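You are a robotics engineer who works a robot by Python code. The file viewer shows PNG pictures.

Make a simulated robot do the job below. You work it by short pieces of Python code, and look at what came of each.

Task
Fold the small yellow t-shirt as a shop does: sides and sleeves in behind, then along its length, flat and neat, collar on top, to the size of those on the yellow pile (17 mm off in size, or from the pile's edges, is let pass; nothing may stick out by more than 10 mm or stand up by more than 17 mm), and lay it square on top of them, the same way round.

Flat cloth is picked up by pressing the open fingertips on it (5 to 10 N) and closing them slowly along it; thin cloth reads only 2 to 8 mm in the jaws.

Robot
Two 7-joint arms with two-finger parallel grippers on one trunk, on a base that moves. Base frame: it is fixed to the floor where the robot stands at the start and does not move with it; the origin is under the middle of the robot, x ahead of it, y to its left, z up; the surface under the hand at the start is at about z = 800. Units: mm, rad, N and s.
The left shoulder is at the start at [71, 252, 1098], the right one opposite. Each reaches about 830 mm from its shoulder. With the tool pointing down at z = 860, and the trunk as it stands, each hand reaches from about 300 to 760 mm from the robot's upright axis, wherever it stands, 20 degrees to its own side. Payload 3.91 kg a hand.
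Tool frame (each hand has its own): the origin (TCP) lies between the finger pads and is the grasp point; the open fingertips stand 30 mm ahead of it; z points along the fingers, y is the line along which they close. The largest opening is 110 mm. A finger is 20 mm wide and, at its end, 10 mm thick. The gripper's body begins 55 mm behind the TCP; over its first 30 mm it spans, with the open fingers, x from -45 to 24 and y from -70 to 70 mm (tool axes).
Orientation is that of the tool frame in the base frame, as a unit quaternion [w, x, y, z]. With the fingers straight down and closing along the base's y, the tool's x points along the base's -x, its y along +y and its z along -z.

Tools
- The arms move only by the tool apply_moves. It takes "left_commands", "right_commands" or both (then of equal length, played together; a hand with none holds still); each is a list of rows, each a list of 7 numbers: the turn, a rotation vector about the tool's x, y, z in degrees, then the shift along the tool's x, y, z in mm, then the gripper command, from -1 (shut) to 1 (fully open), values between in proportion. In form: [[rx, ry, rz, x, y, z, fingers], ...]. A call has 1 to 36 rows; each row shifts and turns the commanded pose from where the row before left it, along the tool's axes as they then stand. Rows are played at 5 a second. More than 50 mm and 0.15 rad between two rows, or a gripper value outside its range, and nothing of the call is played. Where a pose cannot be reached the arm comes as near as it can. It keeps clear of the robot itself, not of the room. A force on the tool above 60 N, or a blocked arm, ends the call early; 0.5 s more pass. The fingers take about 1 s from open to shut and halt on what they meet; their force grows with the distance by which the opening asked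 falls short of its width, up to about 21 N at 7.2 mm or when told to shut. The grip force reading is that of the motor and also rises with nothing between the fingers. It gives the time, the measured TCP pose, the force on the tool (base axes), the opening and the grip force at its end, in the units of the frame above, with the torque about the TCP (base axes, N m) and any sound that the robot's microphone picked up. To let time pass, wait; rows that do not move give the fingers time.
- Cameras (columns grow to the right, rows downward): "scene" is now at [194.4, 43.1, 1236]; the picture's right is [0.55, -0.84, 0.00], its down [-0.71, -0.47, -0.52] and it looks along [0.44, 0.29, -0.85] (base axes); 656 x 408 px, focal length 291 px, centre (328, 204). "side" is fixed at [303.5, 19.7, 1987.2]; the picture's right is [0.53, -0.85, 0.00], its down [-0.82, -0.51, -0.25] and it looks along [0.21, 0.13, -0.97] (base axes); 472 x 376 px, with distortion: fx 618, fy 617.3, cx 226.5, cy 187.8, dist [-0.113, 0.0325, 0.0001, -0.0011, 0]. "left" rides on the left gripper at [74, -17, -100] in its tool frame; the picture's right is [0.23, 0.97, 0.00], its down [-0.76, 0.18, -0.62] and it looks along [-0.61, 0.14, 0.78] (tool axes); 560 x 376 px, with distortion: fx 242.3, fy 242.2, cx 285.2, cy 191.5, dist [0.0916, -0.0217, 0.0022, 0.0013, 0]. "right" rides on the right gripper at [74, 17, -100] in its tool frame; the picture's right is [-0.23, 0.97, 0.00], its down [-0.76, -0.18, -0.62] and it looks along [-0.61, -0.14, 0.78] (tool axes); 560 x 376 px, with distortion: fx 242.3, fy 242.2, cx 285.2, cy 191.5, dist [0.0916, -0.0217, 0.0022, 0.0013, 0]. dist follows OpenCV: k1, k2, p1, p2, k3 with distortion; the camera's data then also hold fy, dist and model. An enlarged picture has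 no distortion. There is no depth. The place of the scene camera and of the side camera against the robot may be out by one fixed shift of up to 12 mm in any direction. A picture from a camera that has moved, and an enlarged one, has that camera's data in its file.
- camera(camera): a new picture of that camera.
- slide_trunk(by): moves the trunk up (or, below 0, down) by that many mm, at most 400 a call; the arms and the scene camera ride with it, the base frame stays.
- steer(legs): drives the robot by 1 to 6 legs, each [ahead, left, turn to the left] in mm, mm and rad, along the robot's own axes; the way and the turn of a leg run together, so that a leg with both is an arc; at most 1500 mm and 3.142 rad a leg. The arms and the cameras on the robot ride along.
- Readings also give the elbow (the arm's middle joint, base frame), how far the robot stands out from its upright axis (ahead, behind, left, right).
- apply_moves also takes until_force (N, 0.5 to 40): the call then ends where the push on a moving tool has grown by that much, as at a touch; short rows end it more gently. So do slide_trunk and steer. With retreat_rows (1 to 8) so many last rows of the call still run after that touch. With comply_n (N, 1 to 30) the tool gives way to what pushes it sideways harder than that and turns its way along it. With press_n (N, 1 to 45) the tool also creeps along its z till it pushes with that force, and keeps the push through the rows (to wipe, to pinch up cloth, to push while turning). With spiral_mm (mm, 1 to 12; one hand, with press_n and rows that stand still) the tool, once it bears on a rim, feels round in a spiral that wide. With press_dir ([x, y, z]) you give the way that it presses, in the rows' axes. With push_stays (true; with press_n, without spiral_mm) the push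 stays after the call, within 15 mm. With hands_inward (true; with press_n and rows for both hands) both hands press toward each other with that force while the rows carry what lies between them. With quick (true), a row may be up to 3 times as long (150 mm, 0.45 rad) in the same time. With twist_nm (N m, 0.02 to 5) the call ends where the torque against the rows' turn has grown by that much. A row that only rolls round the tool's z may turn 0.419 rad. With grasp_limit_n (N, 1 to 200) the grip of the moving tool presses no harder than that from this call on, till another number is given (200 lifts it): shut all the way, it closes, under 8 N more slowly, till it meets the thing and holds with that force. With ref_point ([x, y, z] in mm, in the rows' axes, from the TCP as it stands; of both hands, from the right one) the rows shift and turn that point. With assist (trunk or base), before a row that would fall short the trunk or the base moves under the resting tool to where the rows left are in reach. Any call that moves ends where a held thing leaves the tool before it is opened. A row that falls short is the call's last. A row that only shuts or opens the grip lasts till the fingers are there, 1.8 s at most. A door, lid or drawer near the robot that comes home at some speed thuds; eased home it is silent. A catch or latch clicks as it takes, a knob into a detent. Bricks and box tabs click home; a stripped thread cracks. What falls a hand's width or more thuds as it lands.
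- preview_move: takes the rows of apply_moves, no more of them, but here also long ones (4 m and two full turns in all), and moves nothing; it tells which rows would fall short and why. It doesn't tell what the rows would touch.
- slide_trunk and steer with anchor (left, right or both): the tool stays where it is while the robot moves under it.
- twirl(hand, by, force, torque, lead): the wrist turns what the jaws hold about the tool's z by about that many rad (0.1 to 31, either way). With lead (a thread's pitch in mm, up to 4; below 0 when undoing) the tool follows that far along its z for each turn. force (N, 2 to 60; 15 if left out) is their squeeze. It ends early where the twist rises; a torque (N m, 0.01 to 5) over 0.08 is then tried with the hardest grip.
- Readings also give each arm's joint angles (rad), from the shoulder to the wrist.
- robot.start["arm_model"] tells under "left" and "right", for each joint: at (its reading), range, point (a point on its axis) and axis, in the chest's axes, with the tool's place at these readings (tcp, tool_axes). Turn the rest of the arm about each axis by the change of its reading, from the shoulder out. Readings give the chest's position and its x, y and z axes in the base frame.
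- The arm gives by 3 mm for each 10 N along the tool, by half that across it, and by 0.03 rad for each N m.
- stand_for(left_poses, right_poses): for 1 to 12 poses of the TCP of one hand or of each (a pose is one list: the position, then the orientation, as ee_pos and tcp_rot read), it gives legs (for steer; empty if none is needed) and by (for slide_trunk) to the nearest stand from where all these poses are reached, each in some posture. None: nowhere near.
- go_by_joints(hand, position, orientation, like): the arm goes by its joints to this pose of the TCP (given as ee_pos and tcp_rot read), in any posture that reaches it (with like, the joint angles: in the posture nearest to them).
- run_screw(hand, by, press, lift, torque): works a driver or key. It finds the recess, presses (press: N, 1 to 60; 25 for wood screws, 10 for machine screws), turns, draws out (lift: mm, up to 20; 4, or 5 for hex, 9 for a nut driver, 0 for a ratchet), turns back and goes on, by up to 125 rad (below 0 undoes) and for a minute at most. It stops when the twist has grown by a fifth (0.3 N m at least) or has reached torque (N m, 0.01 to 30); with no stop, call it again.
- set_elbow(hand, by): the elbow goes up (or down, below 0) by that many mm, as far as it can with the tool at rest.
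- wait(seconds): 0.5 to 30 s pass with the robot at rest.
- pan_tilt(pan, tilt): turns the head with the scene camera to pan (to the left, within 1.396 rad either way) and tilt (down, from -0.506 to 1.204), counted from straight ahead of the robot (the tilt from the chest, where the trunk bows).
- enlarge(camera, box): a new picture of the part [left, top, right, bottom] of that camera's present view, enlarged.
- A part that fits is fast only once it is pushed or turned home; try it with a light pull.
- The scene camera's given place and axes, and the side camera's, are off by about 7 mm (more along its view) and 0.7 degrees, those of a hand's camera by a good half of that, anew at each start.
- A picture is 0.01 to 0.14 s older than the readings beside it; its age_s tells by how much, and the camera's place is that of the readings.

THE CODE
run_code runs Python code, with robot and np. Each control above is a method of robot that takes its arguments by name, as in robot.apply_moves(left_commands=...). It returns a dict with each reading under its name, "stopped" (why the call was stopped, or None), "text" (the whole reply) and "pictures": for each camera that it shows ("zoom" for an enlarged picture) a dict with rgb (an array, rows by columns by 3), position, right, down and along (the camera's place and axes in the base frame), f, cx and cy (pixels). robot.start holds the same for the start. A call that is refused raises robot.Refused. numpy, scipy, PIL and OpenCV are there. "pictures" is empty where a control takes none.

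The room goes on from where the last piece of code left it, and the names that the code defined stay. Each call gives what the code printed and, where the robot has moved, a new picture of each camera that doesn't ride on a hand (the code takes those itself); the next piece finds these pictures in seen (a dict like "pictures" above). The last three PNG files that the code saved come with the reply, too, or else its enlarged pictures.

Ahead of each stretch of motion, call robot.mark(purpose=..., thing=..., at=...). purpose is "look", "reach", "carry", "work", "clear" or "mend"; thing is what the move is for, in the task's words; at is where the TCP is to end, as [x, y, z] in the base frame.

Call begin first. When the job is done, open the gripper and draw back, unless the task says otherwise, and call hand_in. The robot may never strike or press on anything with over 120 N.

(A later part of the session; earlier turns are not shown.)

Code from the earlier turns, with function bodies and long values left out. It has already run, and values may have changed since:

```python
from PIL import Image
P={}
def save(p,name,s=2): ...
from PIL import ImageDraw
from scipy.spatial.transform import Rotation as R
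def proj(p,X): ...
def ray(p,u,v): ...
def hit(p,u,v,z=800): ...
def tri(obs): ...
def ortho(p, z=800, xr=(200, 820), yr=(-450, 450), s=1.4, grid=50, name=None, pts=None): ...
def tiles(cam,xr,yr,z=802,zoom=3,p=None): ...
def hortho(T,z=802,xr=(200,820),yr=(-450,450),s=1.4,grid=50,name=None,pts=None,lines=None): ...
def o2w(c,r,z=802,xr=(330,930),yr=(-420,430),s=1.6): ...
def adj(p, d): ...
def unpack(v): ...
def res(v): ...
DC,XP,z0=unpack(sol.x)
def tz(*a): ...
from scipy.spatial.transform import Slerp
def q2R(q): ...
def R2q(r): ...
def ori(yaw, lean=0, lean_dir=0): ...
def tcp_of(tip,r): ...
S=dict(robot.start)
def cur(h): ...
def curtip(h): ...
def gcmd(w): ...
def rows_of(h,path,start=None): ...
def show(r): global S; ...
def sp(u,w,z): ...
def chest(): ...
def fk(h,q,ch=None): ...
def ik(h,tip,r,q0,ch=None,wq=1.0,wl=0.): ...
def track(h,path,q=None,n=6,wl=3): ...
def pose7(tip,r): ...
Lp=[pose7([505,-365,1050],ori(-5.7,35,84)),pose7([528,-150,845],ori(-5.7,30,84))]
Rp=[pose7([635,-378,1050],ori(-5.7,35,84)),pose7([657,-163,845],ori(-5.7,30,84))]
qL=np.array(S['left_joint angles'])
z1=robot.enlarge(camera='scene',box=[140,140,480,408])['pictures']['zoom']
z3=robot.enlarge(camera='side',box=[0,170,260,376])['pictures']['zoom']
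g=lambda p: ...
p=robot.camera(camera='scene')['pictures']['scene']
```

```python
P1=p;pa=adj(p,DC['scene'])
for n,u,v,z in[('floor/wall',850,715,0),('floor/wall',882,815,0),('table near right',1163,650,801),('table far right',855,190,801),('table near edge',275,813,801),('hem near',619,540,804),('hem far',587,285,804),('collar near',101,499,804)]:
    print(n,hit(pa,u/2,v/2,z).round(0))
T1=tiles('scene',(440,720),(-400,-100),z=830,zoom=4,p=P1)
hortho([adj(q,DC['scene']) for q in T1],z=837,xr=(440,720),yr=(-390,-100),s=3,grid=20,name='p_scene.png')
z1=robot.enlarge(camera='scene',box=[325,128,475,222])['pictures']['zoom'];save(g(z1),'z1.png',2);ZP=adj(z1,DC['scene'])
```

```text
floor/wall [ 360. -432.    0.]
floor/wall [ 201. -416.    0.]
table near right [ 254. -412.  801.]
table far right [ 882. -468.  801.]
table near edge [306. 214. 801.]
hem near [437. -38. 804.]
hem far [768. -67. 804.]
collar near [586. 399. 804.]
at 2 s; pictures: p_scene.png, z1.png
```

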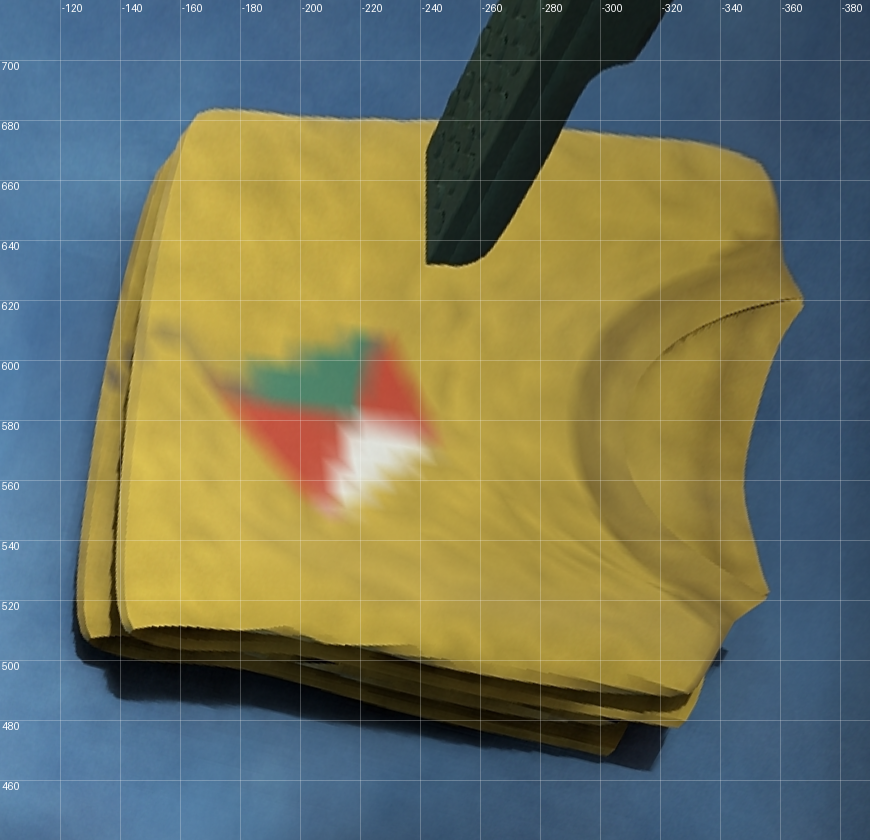

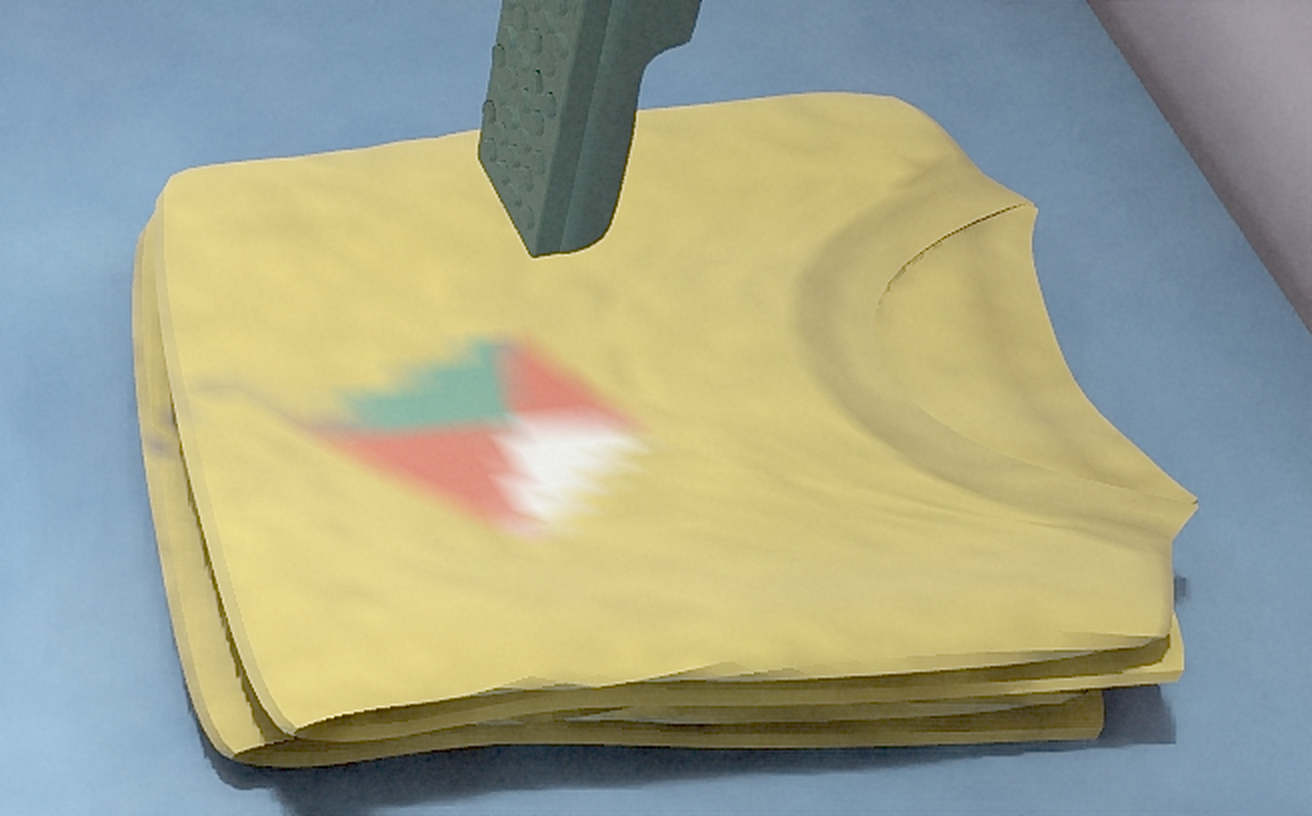

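```python
def line(h,way,start=None,step=45,astep=7.5):
    t0,r0,w0=start or (curtip(h),cur(h)[1],S[h+'_width']);out=[]
    for t1,r1,w1 in way:
        t1=np.asarray(t1,float)
        n=max(1,int(np.ceil(max(np.linalg.norm(tcp_of(t1,r1)-tcp_of(t0,r0))/step,np.degrees((r0.inv()*r1).magnitude())/astep))))
        sl=Slerp([0,1],R.concatenate([r0,r1]))
        out+=[(t0+(t1-t0)*a,sl(a),w0+(w1-w0)*a) for a in np.linspace(0,1,n+1)[1:]];t0,r0,w0=t1,r1,w1
    return out
for x in(380,420,470):
    way=[(np.array([x,0,900.]),ori(-95),45),(np.array([x,60,810.]),ori(-184.8),45)]+[(np.array([x,y,810.]),ori(-184.8),45) for y in(100,130,160,180,200,220)]
    print(x,robot.preview_move(right_commands=rows_of('right',way))['text'])
for x in(380,420,470):
  for lean in(45,60):
    way=[(np.array([x,y,1050.]),ori(5,lean,-84),45) for y in(100,250,290,320,350,380,410)]
    print(x,lean,robot.preview_move(right_commands=rows_of('right',way))['text'])
```

```text
380 right hand would fall short: row 7, 8 (row 7: the arm would meet the robot's body; short by 20.0 mm and 0.0 rad; no clear posture reaches the last pose from here; it does with the base 71.0 mm ahead and 71.0 to the left; it does with the tool turned by [0.262, -0.017, 0.0] rad about the base axes; with assist the robot looks for a place from which the rows are in reach)
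420 right hand would fall short: row 6, 7, 8 (row 6: the arm would meet the robot's body; short by 9.0 mm and 0.0 rad; no clear posture reaches the last pose from here; it does with the base 71.0 mm ahead and 71.0 to the left; it does with the tool turned by [0.262, -0.017, 0.0] rad about the base axes; with assist the robot looks for a place from which the rows are in reach)
470 right hand would fall short: row 6, 7, 8 (row 6: the arm would meet the robot's body; short by 19.0 mm and 0.0 rad; no clear posture reaches the last pose from here; it does with the base 71.0 mm ahead and 71.0 to the left; it does with the tool turned by [0.524, -0.035, 0.0] rad about the base axes; with assist the robot looks for a place from which the rows are in reach)
380 45 right hand would fall short: row 4, 5, 6, 7 (row 4: the arm would meet the robot's body; short by 9.0 mm and 0.0 rad; no clear posture reaches the last pose from here; it does with the base 0.0 mm ahead and 100.0 to the left; with assist the robot looks for a place from which the rows are in reach)
380 60 right hand would fall short: row 6, 7 (row 6: the arm would meet the robot's body; short by 26.0 mm and 0.0 rad; no clear posture reaches the last pose from here; it does with the base 71.0 mm ahead and 71.0 to the left; with assist the robot looks for a place from which the rows are in reach)
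420 45 right hand would fall short: row 4, 5, 6, 7 (row 4: the arm would meet the robot's body; short by 14.0 mm and 0.0 rad; no clear posture reaches the last pose from here; it does with the base 71.0 mm ahead and 71.0 to the left and the trunk moved by 150.0; with assist the robot looks for a place from which the rows are in reach)
420 60 right hand would fall short: row 6, 7 (row 6: the arm would meet the robot's body; short by 30.0 mm and 0.0 rad; no clear posture reaches the last pose from here; it does with the base 71.0 mm ahead and 71.0 to the left; with assist the robot looks for a place from which the rows are in reach)
470 45 right hand would fall short: row 4, 5, 6, 7 (row 4: the arm would meet the robot's body; short by 27.0 mm and 0.0 rad; no clear posture reaches the last pose from here; it does with the base 141.0 mm ahead and 141.0 to the left; with assist the robot looks for a place from which the rows are in reach)
470 60 right hand would fall short: row 5, 6, 7 (row 5: the arm would meet the robot's body; short by 16.0 mm and 0.0 rad; no clear posture reaches the last pose from here; it does with the base 71.0 mm ahead and 71.0 to the left; with assist the robot looks for a place from which the rows are in reach)
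at 2 s; pictures: scene, side
```

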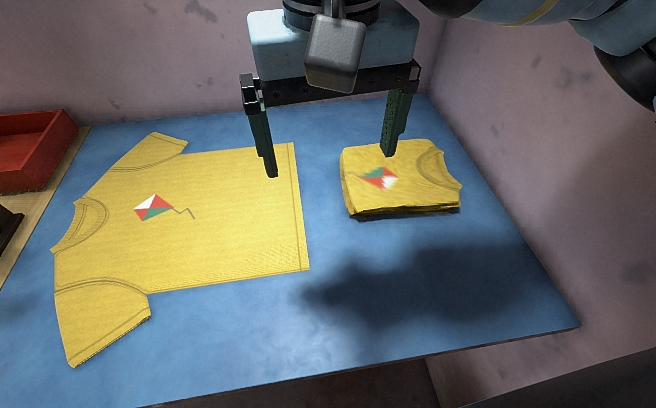

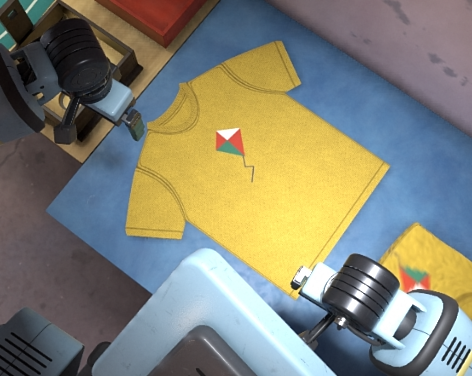

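```python
YAW=-94.8
tipL=np.array([505,305,1065.])
q1,e=ik('left',tipL,ori(YAW),np.array([2.5,.7,-1.7,1.7,1.9,-1.7,-.9]),wl=3);print(q1,e,fk('left',q1)[2][3])
for a in np.linspace(0,1,9):
    p,Rm,pts=fk('left',qL+(q1-qL)*a);print('  ',(p+30*Rm[:,2]).round(0),Rm[:,2].round(2),'elbow',pts[3].round(0))
robot.mark(purpose='reach',thing='the yellow t-shirt, at its near shoulder',at=tcp_of(sp(398,-92,803),ori(YAW)).tolist())
p7=pose7(tipL,ori(YAW))
r=show(robot.go_by_joints(hand='left',position=p7[:3],orientation=p7[3:],like=q1.tolist()));print(r['text'])
```

```text
[ 2.634  0.897 -1.758  1.665  1.928 -1.777 -0.881] 0.03456313994578684 [ 271.846  493.448 1211.835]
   [ 494.  377. 1067.] [ 0.01 -0.   -1.  ] elbow [ 213.  508. 1259.]
   [ 454.  470. 1081.] [ 0.07 -0.04 -1.  ] elbow [ 142.  542. 1247.]
   [ 417.  522. 1059.] [ 0.1  -0.15 -0.98] elbow [  95.  568. 1204.]
   [ 406.  527. 1019.] [ 0.12 -0.29 -0.95] elbow [  82.  582. 1149.]
   [422. 492. 986.] [ 0.09 -0.42 -0.9 ] elbow [ 105.  584. 1101.]
   [452. 434. 976.] [ 0.03 -0.47 -0.88] elbow [ 154.  575. 1078.]
   [479. 371. 989.] [-0.04 -0.42 -0.91] elbow [ 210.  555. 1091.]
   [ 497.  323. 1020.] [-0.06 -0.25 -0.97] elbow [ 255.  528. 1139.]
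   [ 505.  305. 1065.] [ 0. -0. -1.] elbow [ 272.  493. 1212.]
t 8.1 stopped None
left tip [ 505.5  304.8 1065.2] F [0.1, -0.3, 0.2] w 109.9 gf 0.0 q [2.573, 0.902, -1.669, 1.663, 1.895, -1.817, -0.864] elbow [277.0, 494.0, 1199.9]
right tip [ 429.9  -71.8 1047. ] F [0.1, -0.2, 0.1] w 109.9 gf 0.0 q [2.25, 0.403, -1.227, 1.848, -1.318, 1.911, -1.627] elbow [383.1, -357.0, 1156.0]
t: 8.1
left_ee_pos: [505.4, 304.8, 1095.2]
left_tcp_rot: [0.001, 0.736, 0.678, 0.001]
left_ft_force: [0.1, -0.3, 0.2]
left_wrist_torque: [0.03, 0.01, 0.0]
left_width: 109.9
left_gripper_force: 0.0
left_joint angles: [2.573, 0.902, -1.669, 1.663, 1.895, -1.817, -0.864]
left_elbow: [277.0, 494.0, 1199.9]
right_ee_pos: [429.7, -71.9, 1077.0]
right_tcp_rot: [0.004, 0.002, 1.0, 0.001]
right_ft_force: [0.1, -0.2, 0.1]
right_wrist_torque: [0.01, 0.01, 0.01]
right_width: 109.9
right_gripper_force: 0.0
right_joint angles: [2.25, 0.403, -1.227, 1.848, -1.318, 1.911, -1.627]
right_elbow: [383.1, -357.0, 1156.0]
trunk travel left (down, up): [-362.0, 152.0]
robot x, y, heading: [-1.1, -3.6, -0.004]
stands out: [580.0, 300.0, 560.0, 430.0]
chest position: [53.8, -0.3, 1107.4]
chest axes: [[0.8664, 0.0, -0.4993], [0.0, 1.0, 0.0001], [0.4993, -0.0001, 0.8664]]
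head pan, tilt: [-0.251, 0.901]
at 8 s; pictures: scene, side
```

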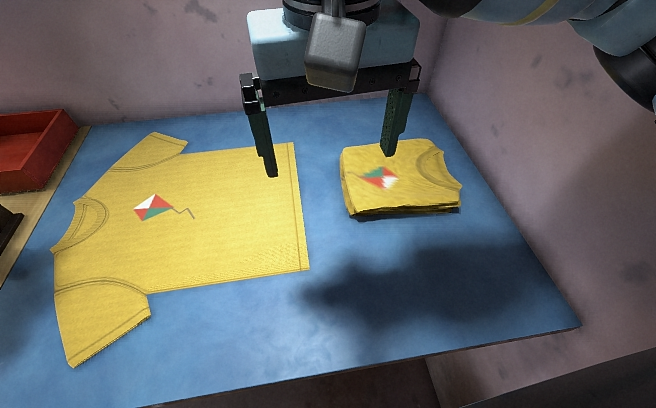

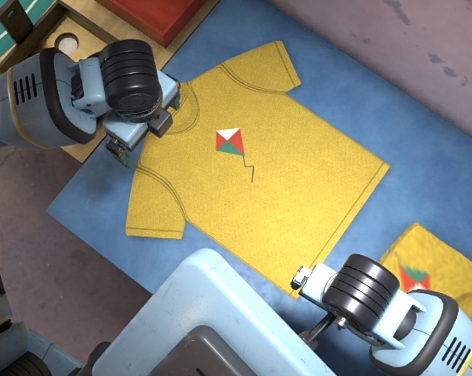

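```python
OBS=[]
def snap(c):
    p=robot.camera(camera=c)['pictures'][c];return p
PL1=snap('left');TL1=tiles('left',(400,800),(-80,420),p=PL1,zoom=2.5)
def ease(n): a=np.linspace(0,1,n+1)[1:];return .5*a+.5*(3*a*a-2*a**3)
def seg(h,t1,r1,w1,n,start=None,mid=None,wfrac=1.0):
    t0,r0,w0=start or (curtip(h),cur(h)[1],S[h+'_width']);t1=np.asarray(t1,float)
    sl=Slerp([0,1],R.concatenate([r0,r1]));m=(t0+t1)/2 if mid is None else np.asarray(mid,float)
    return [((1-a)**2*t0+2*a*(1-a)*m+a*a*t1,sl(min(a,1)),w0+(w1-w0)*min(1,a/wfrac)) for a in ease(n)]
def go(L=None,Rr=None,pre=True,**kw):
    a={}
    if L is not None: a['left_commands']=rows_of('left',L)
    if Rr is not None: a['right_commands']=rows_of('right',Rr)
    if pre:
        t=robot.preview_move(**a)['text']
        if 'short' in t: print('PREVIEW:',t);return None
    return show(robot.apply_moves(**a,**kw))
UL,UR=398,22
robot.mark(purpose='reach',thing='the yellow t-shirt, both ends of its near fold line',at=tcp_of(sp(UL,-92,803),ori(YAW)).tolist())
L=seg('left',sp(UL-12,-92,862),ori(YAW),46,15,wfrac=.7)
Rr=seg('right',sp(UR,-92,862),ori(YAW),46,15,mid=[500,-25,980],wfrac=.7)
r=go(L,Rr)
PL2,PR2=snap('left'),snap('right');save(PL2,'l.png');save(PR2,'r.png')
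```

```text
t 11.5 stopped None
left tip [538.1 341.2 862.3] F [0.1, -0.1, 0.2] w 45.9 gf 0.1 q [2.22, 0.967, -1.796, 1.662, 1.632, -1.449, -0.979] elbow [282.9, 509.9, 1119.0]
right tip [508.5 -20.8 861.8] F [0.1, 0.4, 0.1] w 45.9 gf 0.0 q [2.147, 0.258, -1.691, 1.574, -1.522, 1.464, -0.173] elbow [399.9, -308.0, 1113.0]
at 11 s; pictures: scene, side, l.png, r.png
```

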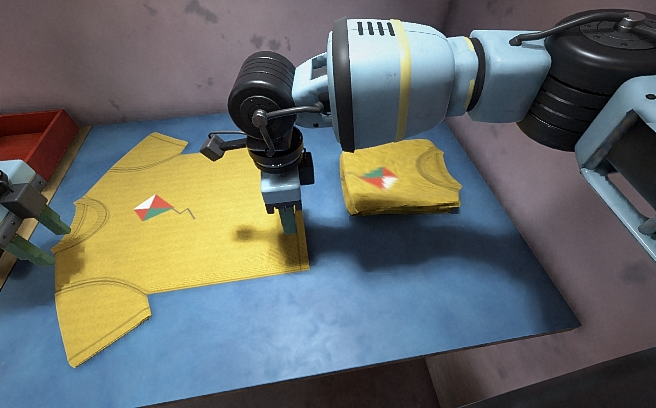

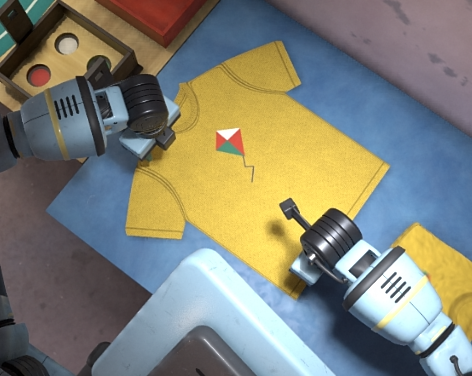

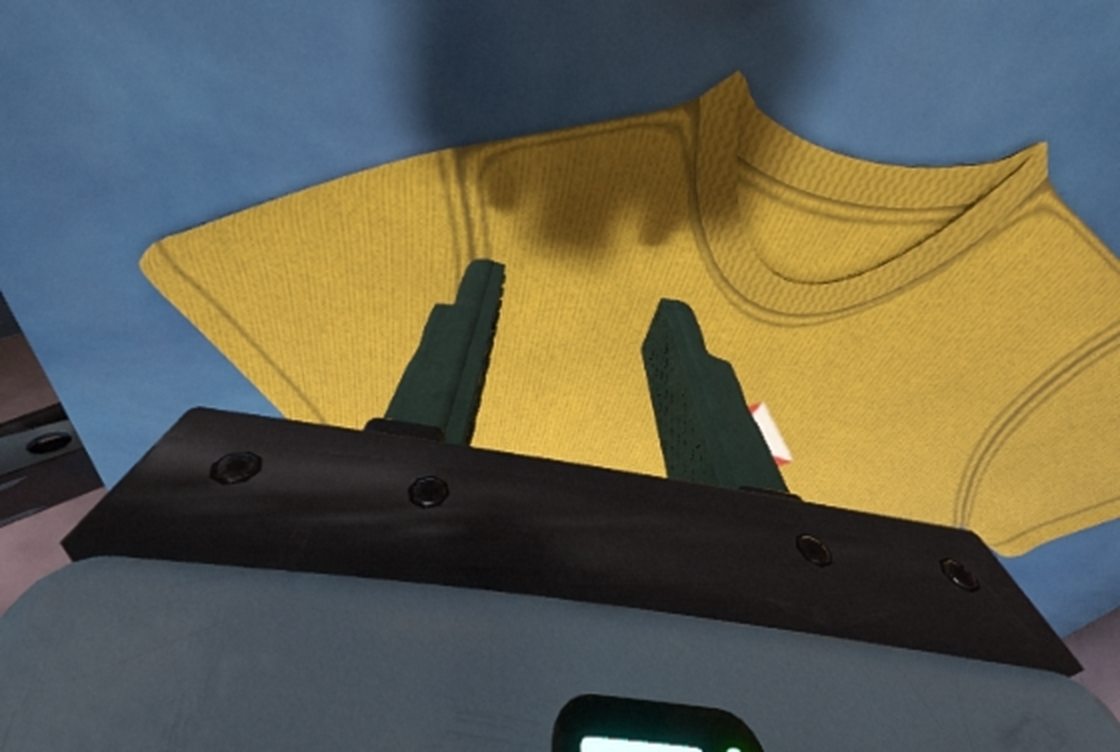

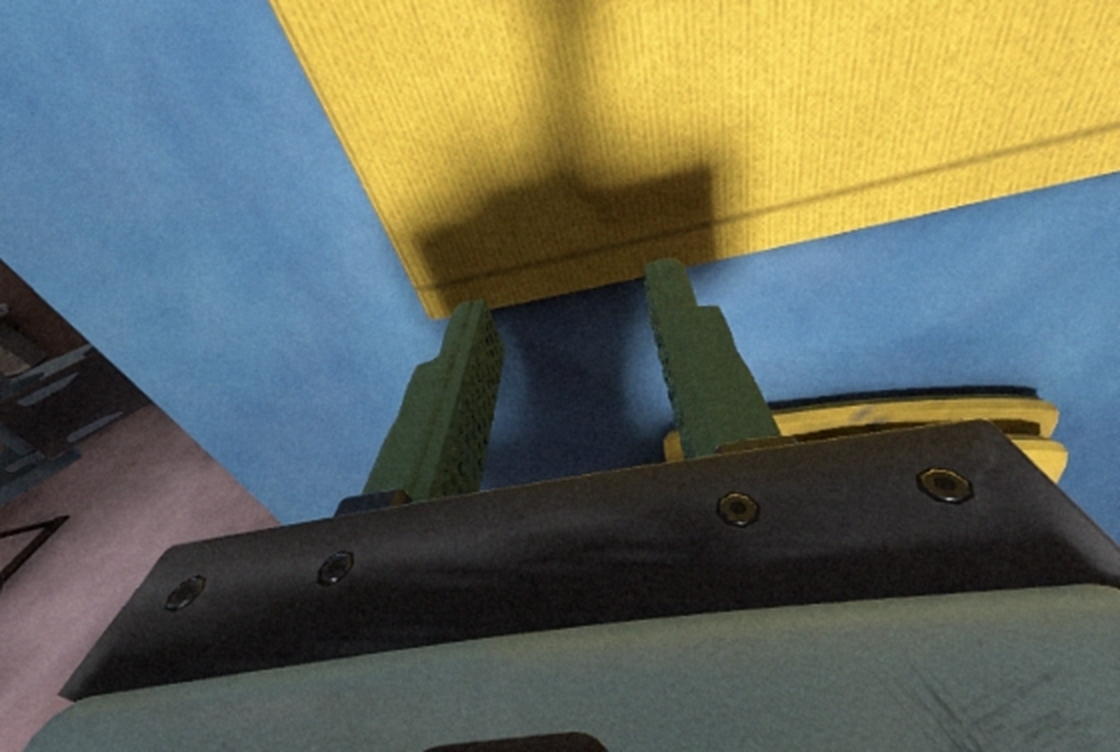

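```python
def overlay(h,box,name,d=None,s=2):
    z=robot.enlarge(camera=h,box=box)['pictures']['zoom'];p,r=cur(h);w=S[h+'_width']
    I=Image.fromarray(g(z)).resize((z['rgb'].shape[1]*s,z['rgb'].shape[0]*s),Image.LANCZOS);D=ImageDraw.Draw(I)
    for zz,col in((z,(255,0,0)),)+(((adj(z,d),(0,255,255)),) if d is not None else ()):
      for sg in(-1,1):
        pts=[p+r.apply([x,sg*(w/2+dy),z_]) for x,dy,z_ in[(10,0,0),(10,0,30),(-10,0,30),(-10,0,0),(-10,0,30),(10,0,30),(10,10,30),(10,10,10)]]
        D.line([tuple((a+.5)*s) for a in proj(zz,np.array(pts))],fill=col)
    I.save(name);return z
zl=overlay('left',[205,110,385,230],'l.png',DC['left']);zr=overlay('right',[195,110,375,230],'r.png',DC['right'])
a=hortho([adj(PL2,DC['left'])],z=804,xr=(350,720),yr=(250,430),s=3,grid=20,name='a.png',pts=[XP[n] for n in('cn','cf','nh')]+[sp(UL,-92,0)])
b=hortho([adj(PR2,DC['right'])],z=804,xr=(350,720),yr=(-120,60),s=3,grid=20,name='b.png',pts=[XP['hn'],sp(UR,-92,0)],lines=[[XP['hn'],XP['hf']],[XP['hn'],XP['an']]])
Image.fromarray(np.hstack([np.array(Image.open('a.png')),np.array(Image.open('b.png'))])).save('c.png')
import os;os.remove('a.png');os.remove('b.png')
```

```text
at 11 s; pictures: l.png, r.png, c.png
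```

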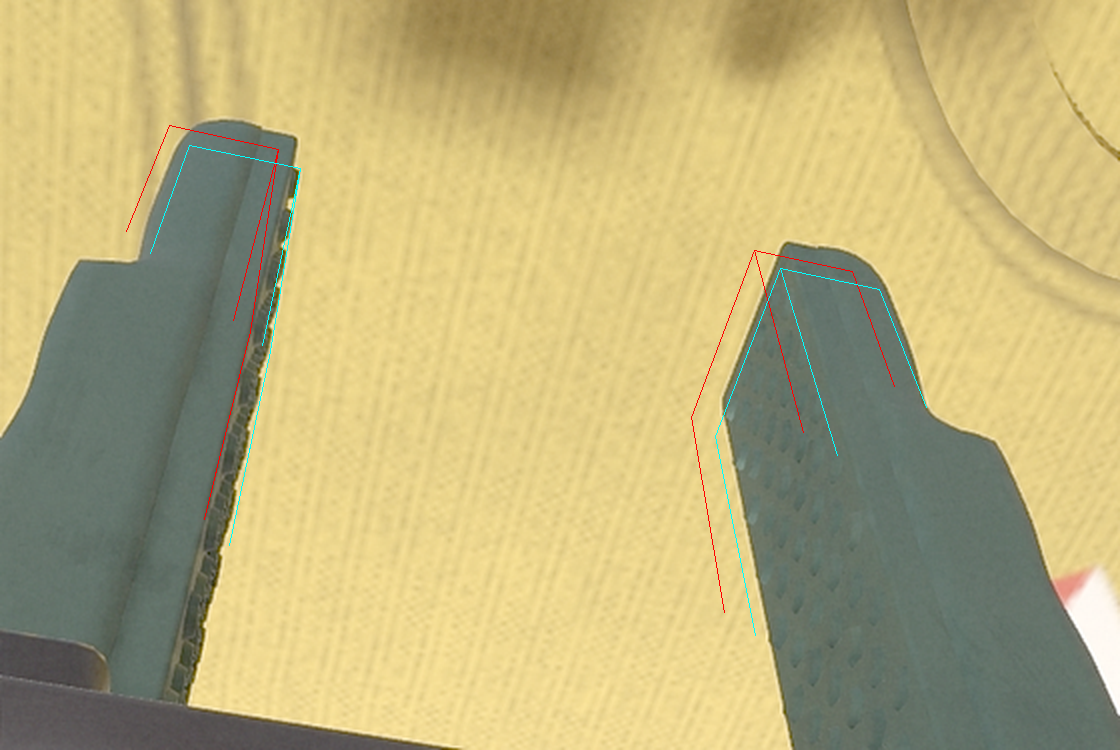

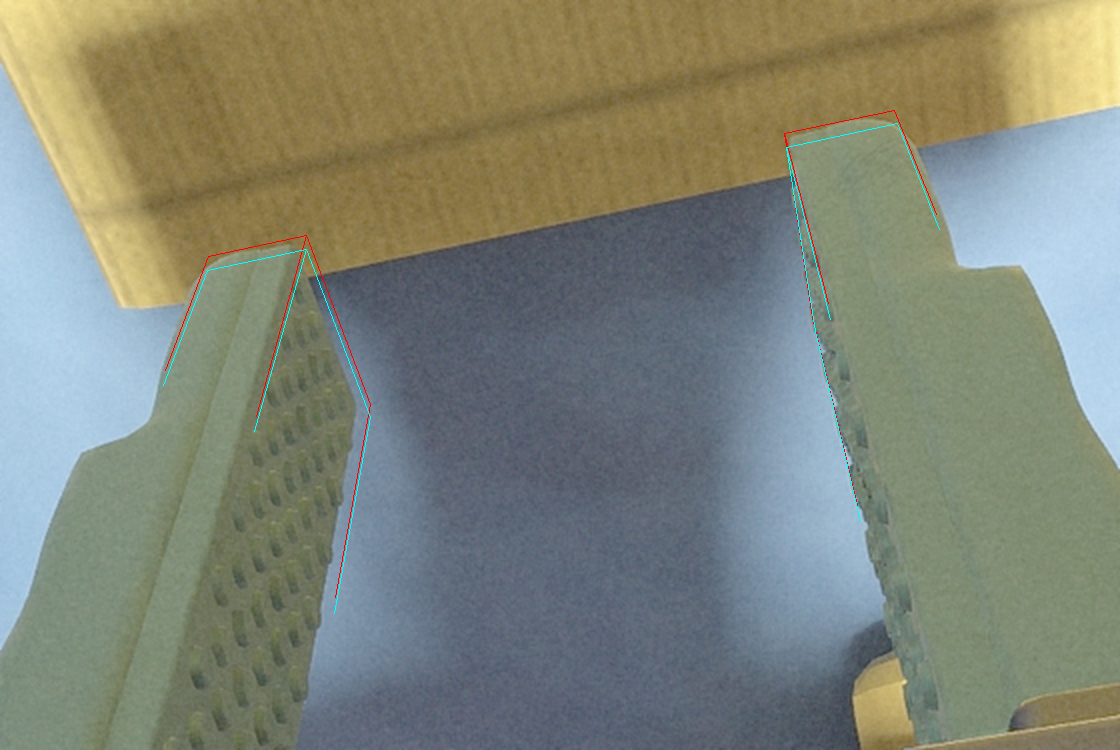

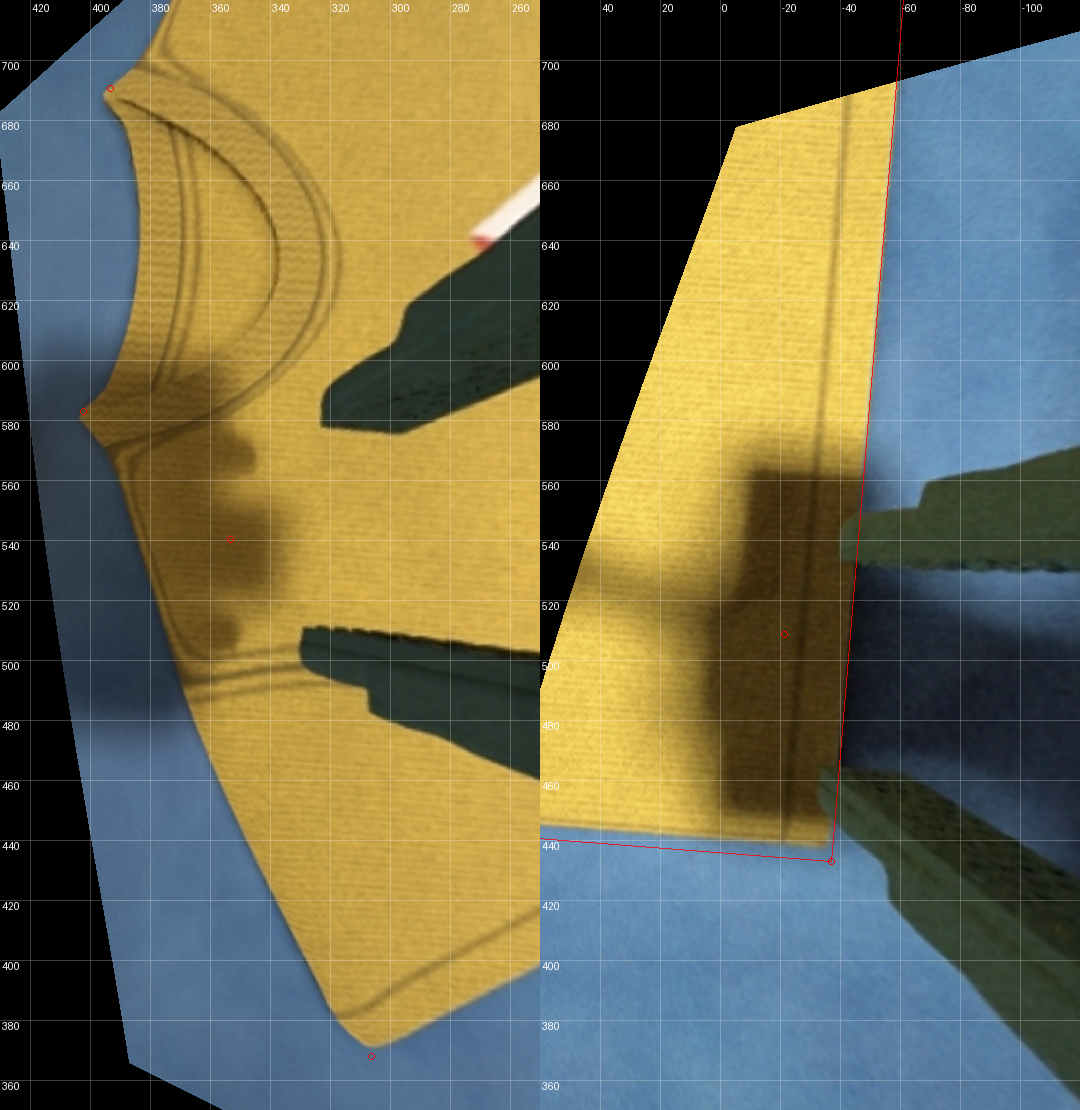

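```python
UL,UR=397,20
L=seg('left',sp(UL,-92,813),ori(YAW),46,5,mid=sp(UL,-92,845))
Rr=seg('right',sp(UR,-87.5,813),ori(YAW),46,5,mid=sp(UR,-87.5,845))
r=go(L,Rr)
robot.mark(purpose='work',thing='the yellow t-shirt, pinching its near fold line',at=tcp_of(sp(UL,-92,803),ori(YAW)).tolist())
still=lambda w,n:[[0,0,0,0,0,0,gcmd(w)]]*n
r=show(robot.apply_moves(left_commands=still(46,8),right_commands=still(46,8),press_n=7));print(r['text'][:600])
save(snap('left'),'l.png');save(snap('right'),'r.png')
```

```text
t 13.0 stopped None
left tip [540.1 352.5 812.7] F [0.0, -0.5, -0.1] w 45.9 gf 0.1 q [2.155, 0.97, -1.854, 1.63, 1.588, -1.335, -0.995] elbow [283.3, 509.9, 1103.1]
right tip [513.3 -23.7 812.8] F [0.0, 0.1, 0.3] w 45.9 gf 0.0 q [2.082, 0.25, -1.751, 1.534, -1.569, 1.388, -0.201] elbow [401.0, -305.1, 1089.0]
t 14.7 stopped None
left tip [540.  352.4 806. ] F [-0.4, 0.8, 6.8] w 45.9 gf 0.0 q [2.14, 0.967, -1.852, 1.625, 1.578, -1.321, -0.995] elbow [284.0, 509.0, 1100.0]
right tip [513.2 -24.  804.5] F [0.2, -0.8, 6.9] w 45.9 gf 0.0 q [2.068, 0.248, -1.759, 1.531, -1.588, 1.374, -0.197] elbow [401.0, -305.0, 1084.0]
t: 14.7
left_ee_pos: [539.8, 352.3, 836.0]
left_tcp_rot: [0.001, 0.734, 0.679, 0.004]
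left_ft_force: [-0.4, 0.8, 6.8]
left_mean force: [-0.17, 0.45, 4.38]
left_wrist_torque: [0.01, 0.01, 0.0]
left_width: 45.9
left_gripper_force: 0.0
left_joint angles: [2.14, 0.967, -1.852, 1.625, 1.578, -1.321, -0.995]
left_elbow: [284.0, 509.0, 1100.0]
right_ee_pos: [513.2, -24.0, 834.5]
right_tcp_rot: [0.0, 0.737, 0.676, 0.001]
right_ft_force: [0.2, -0.8, 6.9]
right_mean force: [0.23, -0.49, 3.9]
right_wrist_torque: [-0.02, -0.11, 0.01]
right_width: 45.9
right_gripper_force: 0.0
right_joint angles: [2.068, 0
at 15 s; pictures: scene, side, l.png, r.png
```

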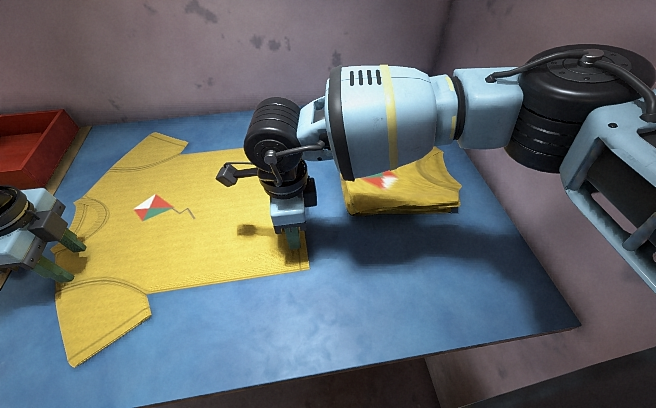

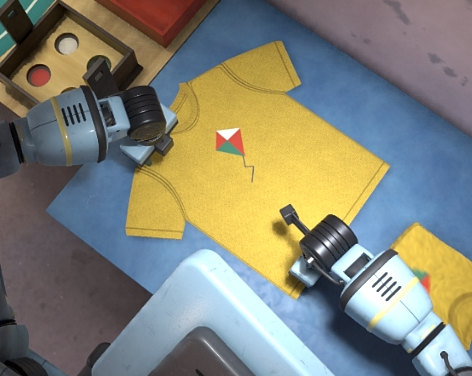

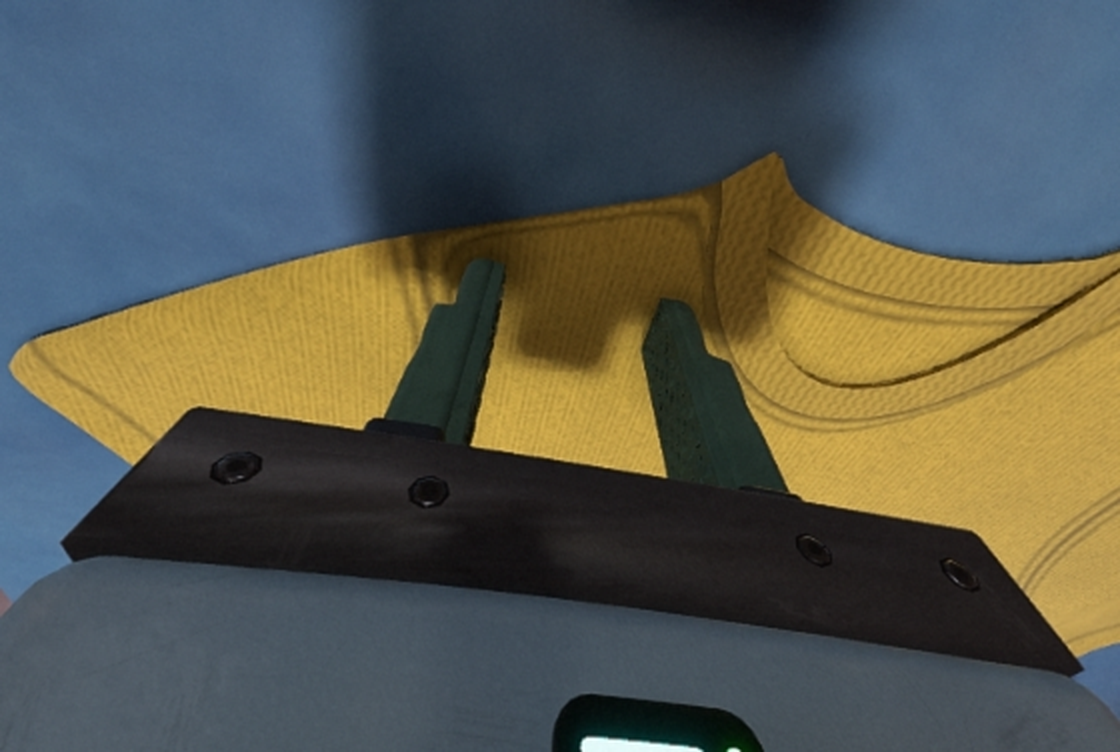

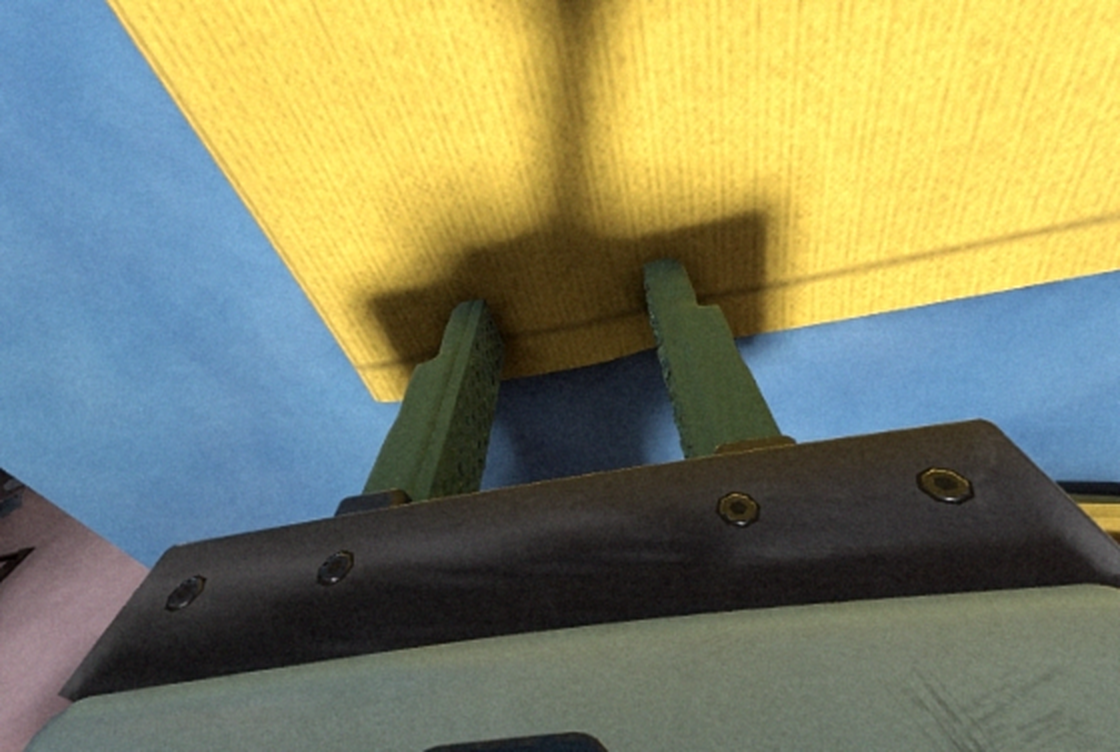

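```python
ZL,ZR=806.0,804.5
def closing(w0,step=4): return [[0,0,0,0,0,0,gcmd(w)] for w in np.arange(w0-step,11,-step)]+still(0,3)
r=show(robot.apply_moves(left_commands=closing(46),right_commands=closing(46),press_n=7))
save(snap('left'),'l.png');save(snap('right'),'r.png')
z1=robot.enlarge(camera='scene',box=[0,120,340,380])['pictures']['zoom'];save(z1,'z1.png',2)
```

```text
t 23.5 stopped None
left tip [540.2 352.1 806.2] F [-1.0, -0.7, 6.3] w 5.1 gf 5.0 q [2.131, 0.965, -1.84, 1.618, 1.583, -1.33, -1.007] elbow [285.0, 509.1, 1098.0]
right tip [512.7 -23.5 804.3] F [0.1, -0.6, 6.4] w 4.3 gf 4.8 q [2.065, 0.248, -1.756, 1.531, -1.588, 1.375, -0.206] elbow [401.0, -305.0, 1083.0]
at 24 s; pictures: scene, side, l.png, r.png, z1.png
```

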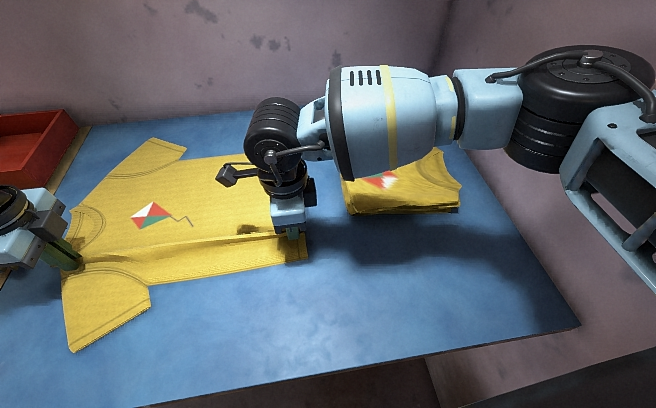

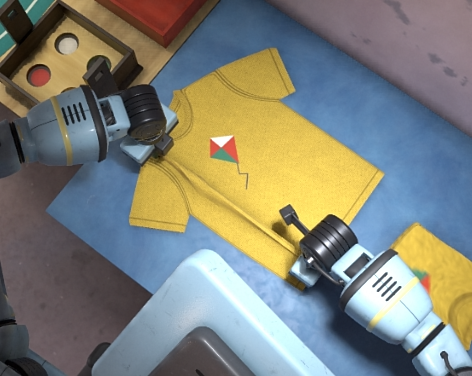

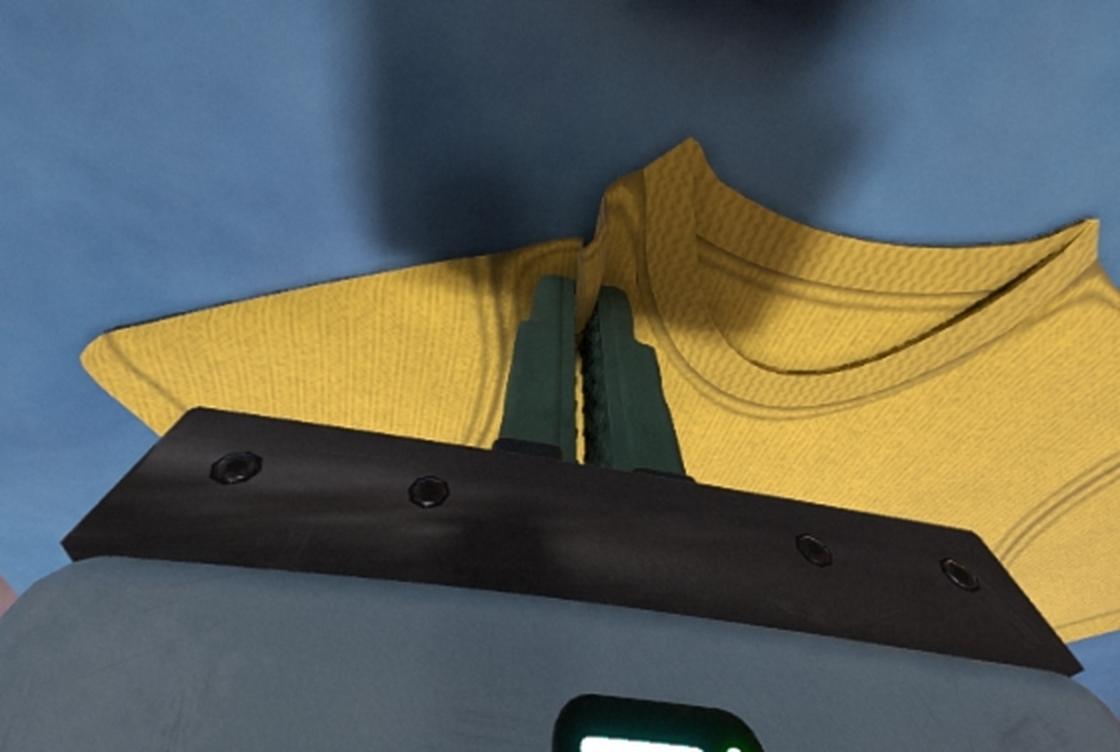

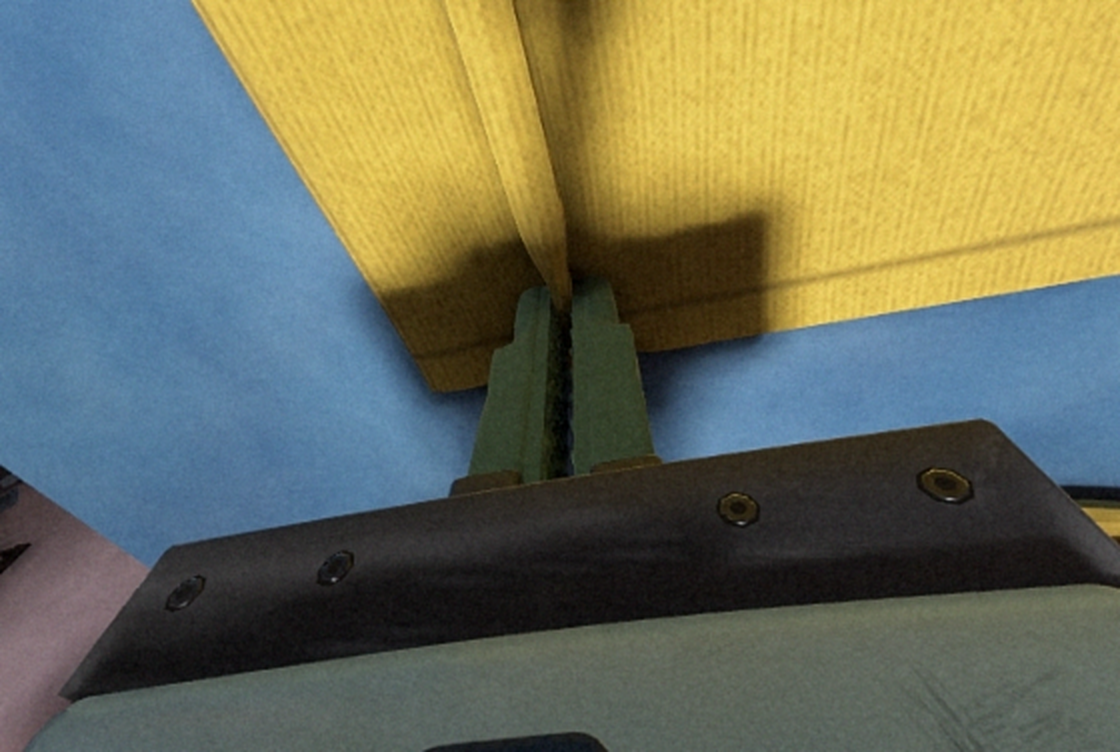

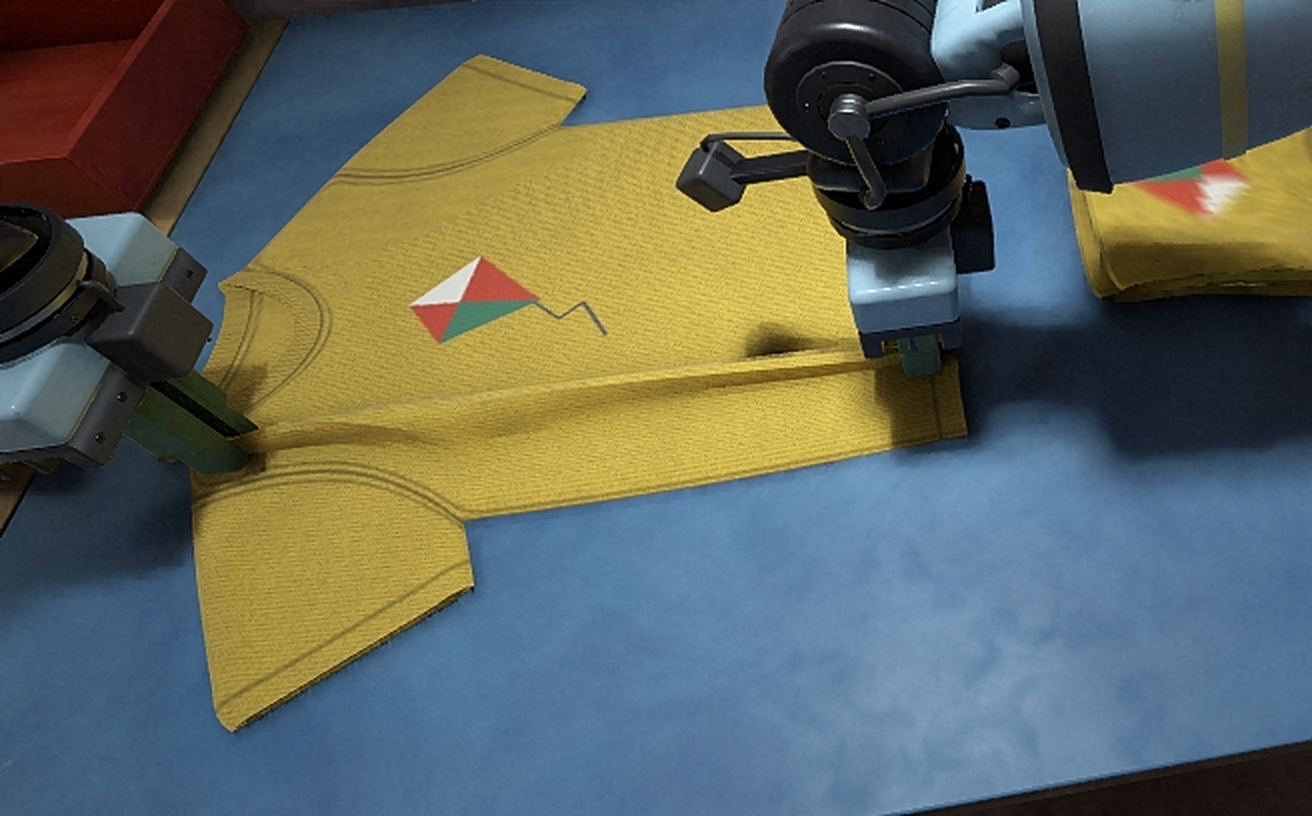

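```python
def two(u,w,h,st=0,lean=0,ld=0,wd=0):
    r=ori(YAW,lean,ld)
    return (sp(UL+u+st/2,w,ZL+h),r,wd),(sp(UR+u-st/2,w+4.5,ZR+h),r,wd)
def go2(keys,**kw):
    a=[two(*k) for k in keys];return go([x[0] for x in a],[x[1] for x in a],**kw)
robot.mark(purpose='work',thing='the yellow t-shirt, lifting its near side to fold it in behind',at=tcp_of(two(-12,-26,162)[0][0],ori(YAW)).tolist())
keys=[(-6*a,-92+28*a*a**.3,80*a,5*min(1,2*a)) for a in ease(7)]
r=go2(keys)
save(snap('left'),'l.png');save(snap('right'),'r.png')
z1=robot.enlarge(camera='scene',box=[0,120,340,380])['pictures']['zoom'];save(z1,'z1.png',2)
```

```text
t 25.4 stopped None
left tip [567.4 347.  882.1] F [0.1, -1.2, 0.0] w 4.9 gf 4.6 q [2.224, 0.909, -1.752, 1.52, 1.658, -1.496, -1.052] elbow [297.9, 495.9, 1122.1]
right tip [541.4 -35.1 880.5] F [-0.2, 1.0, 0.1] w 4.3 gf 5.2 q [2.169, 0.257, -1.674, 1.452, -1.484, 1.503, -0.295] elbow [400.1, -308.1, 1119.9]
at 26 s; pictures: scene, side, l.png, r.png, z1.png
```

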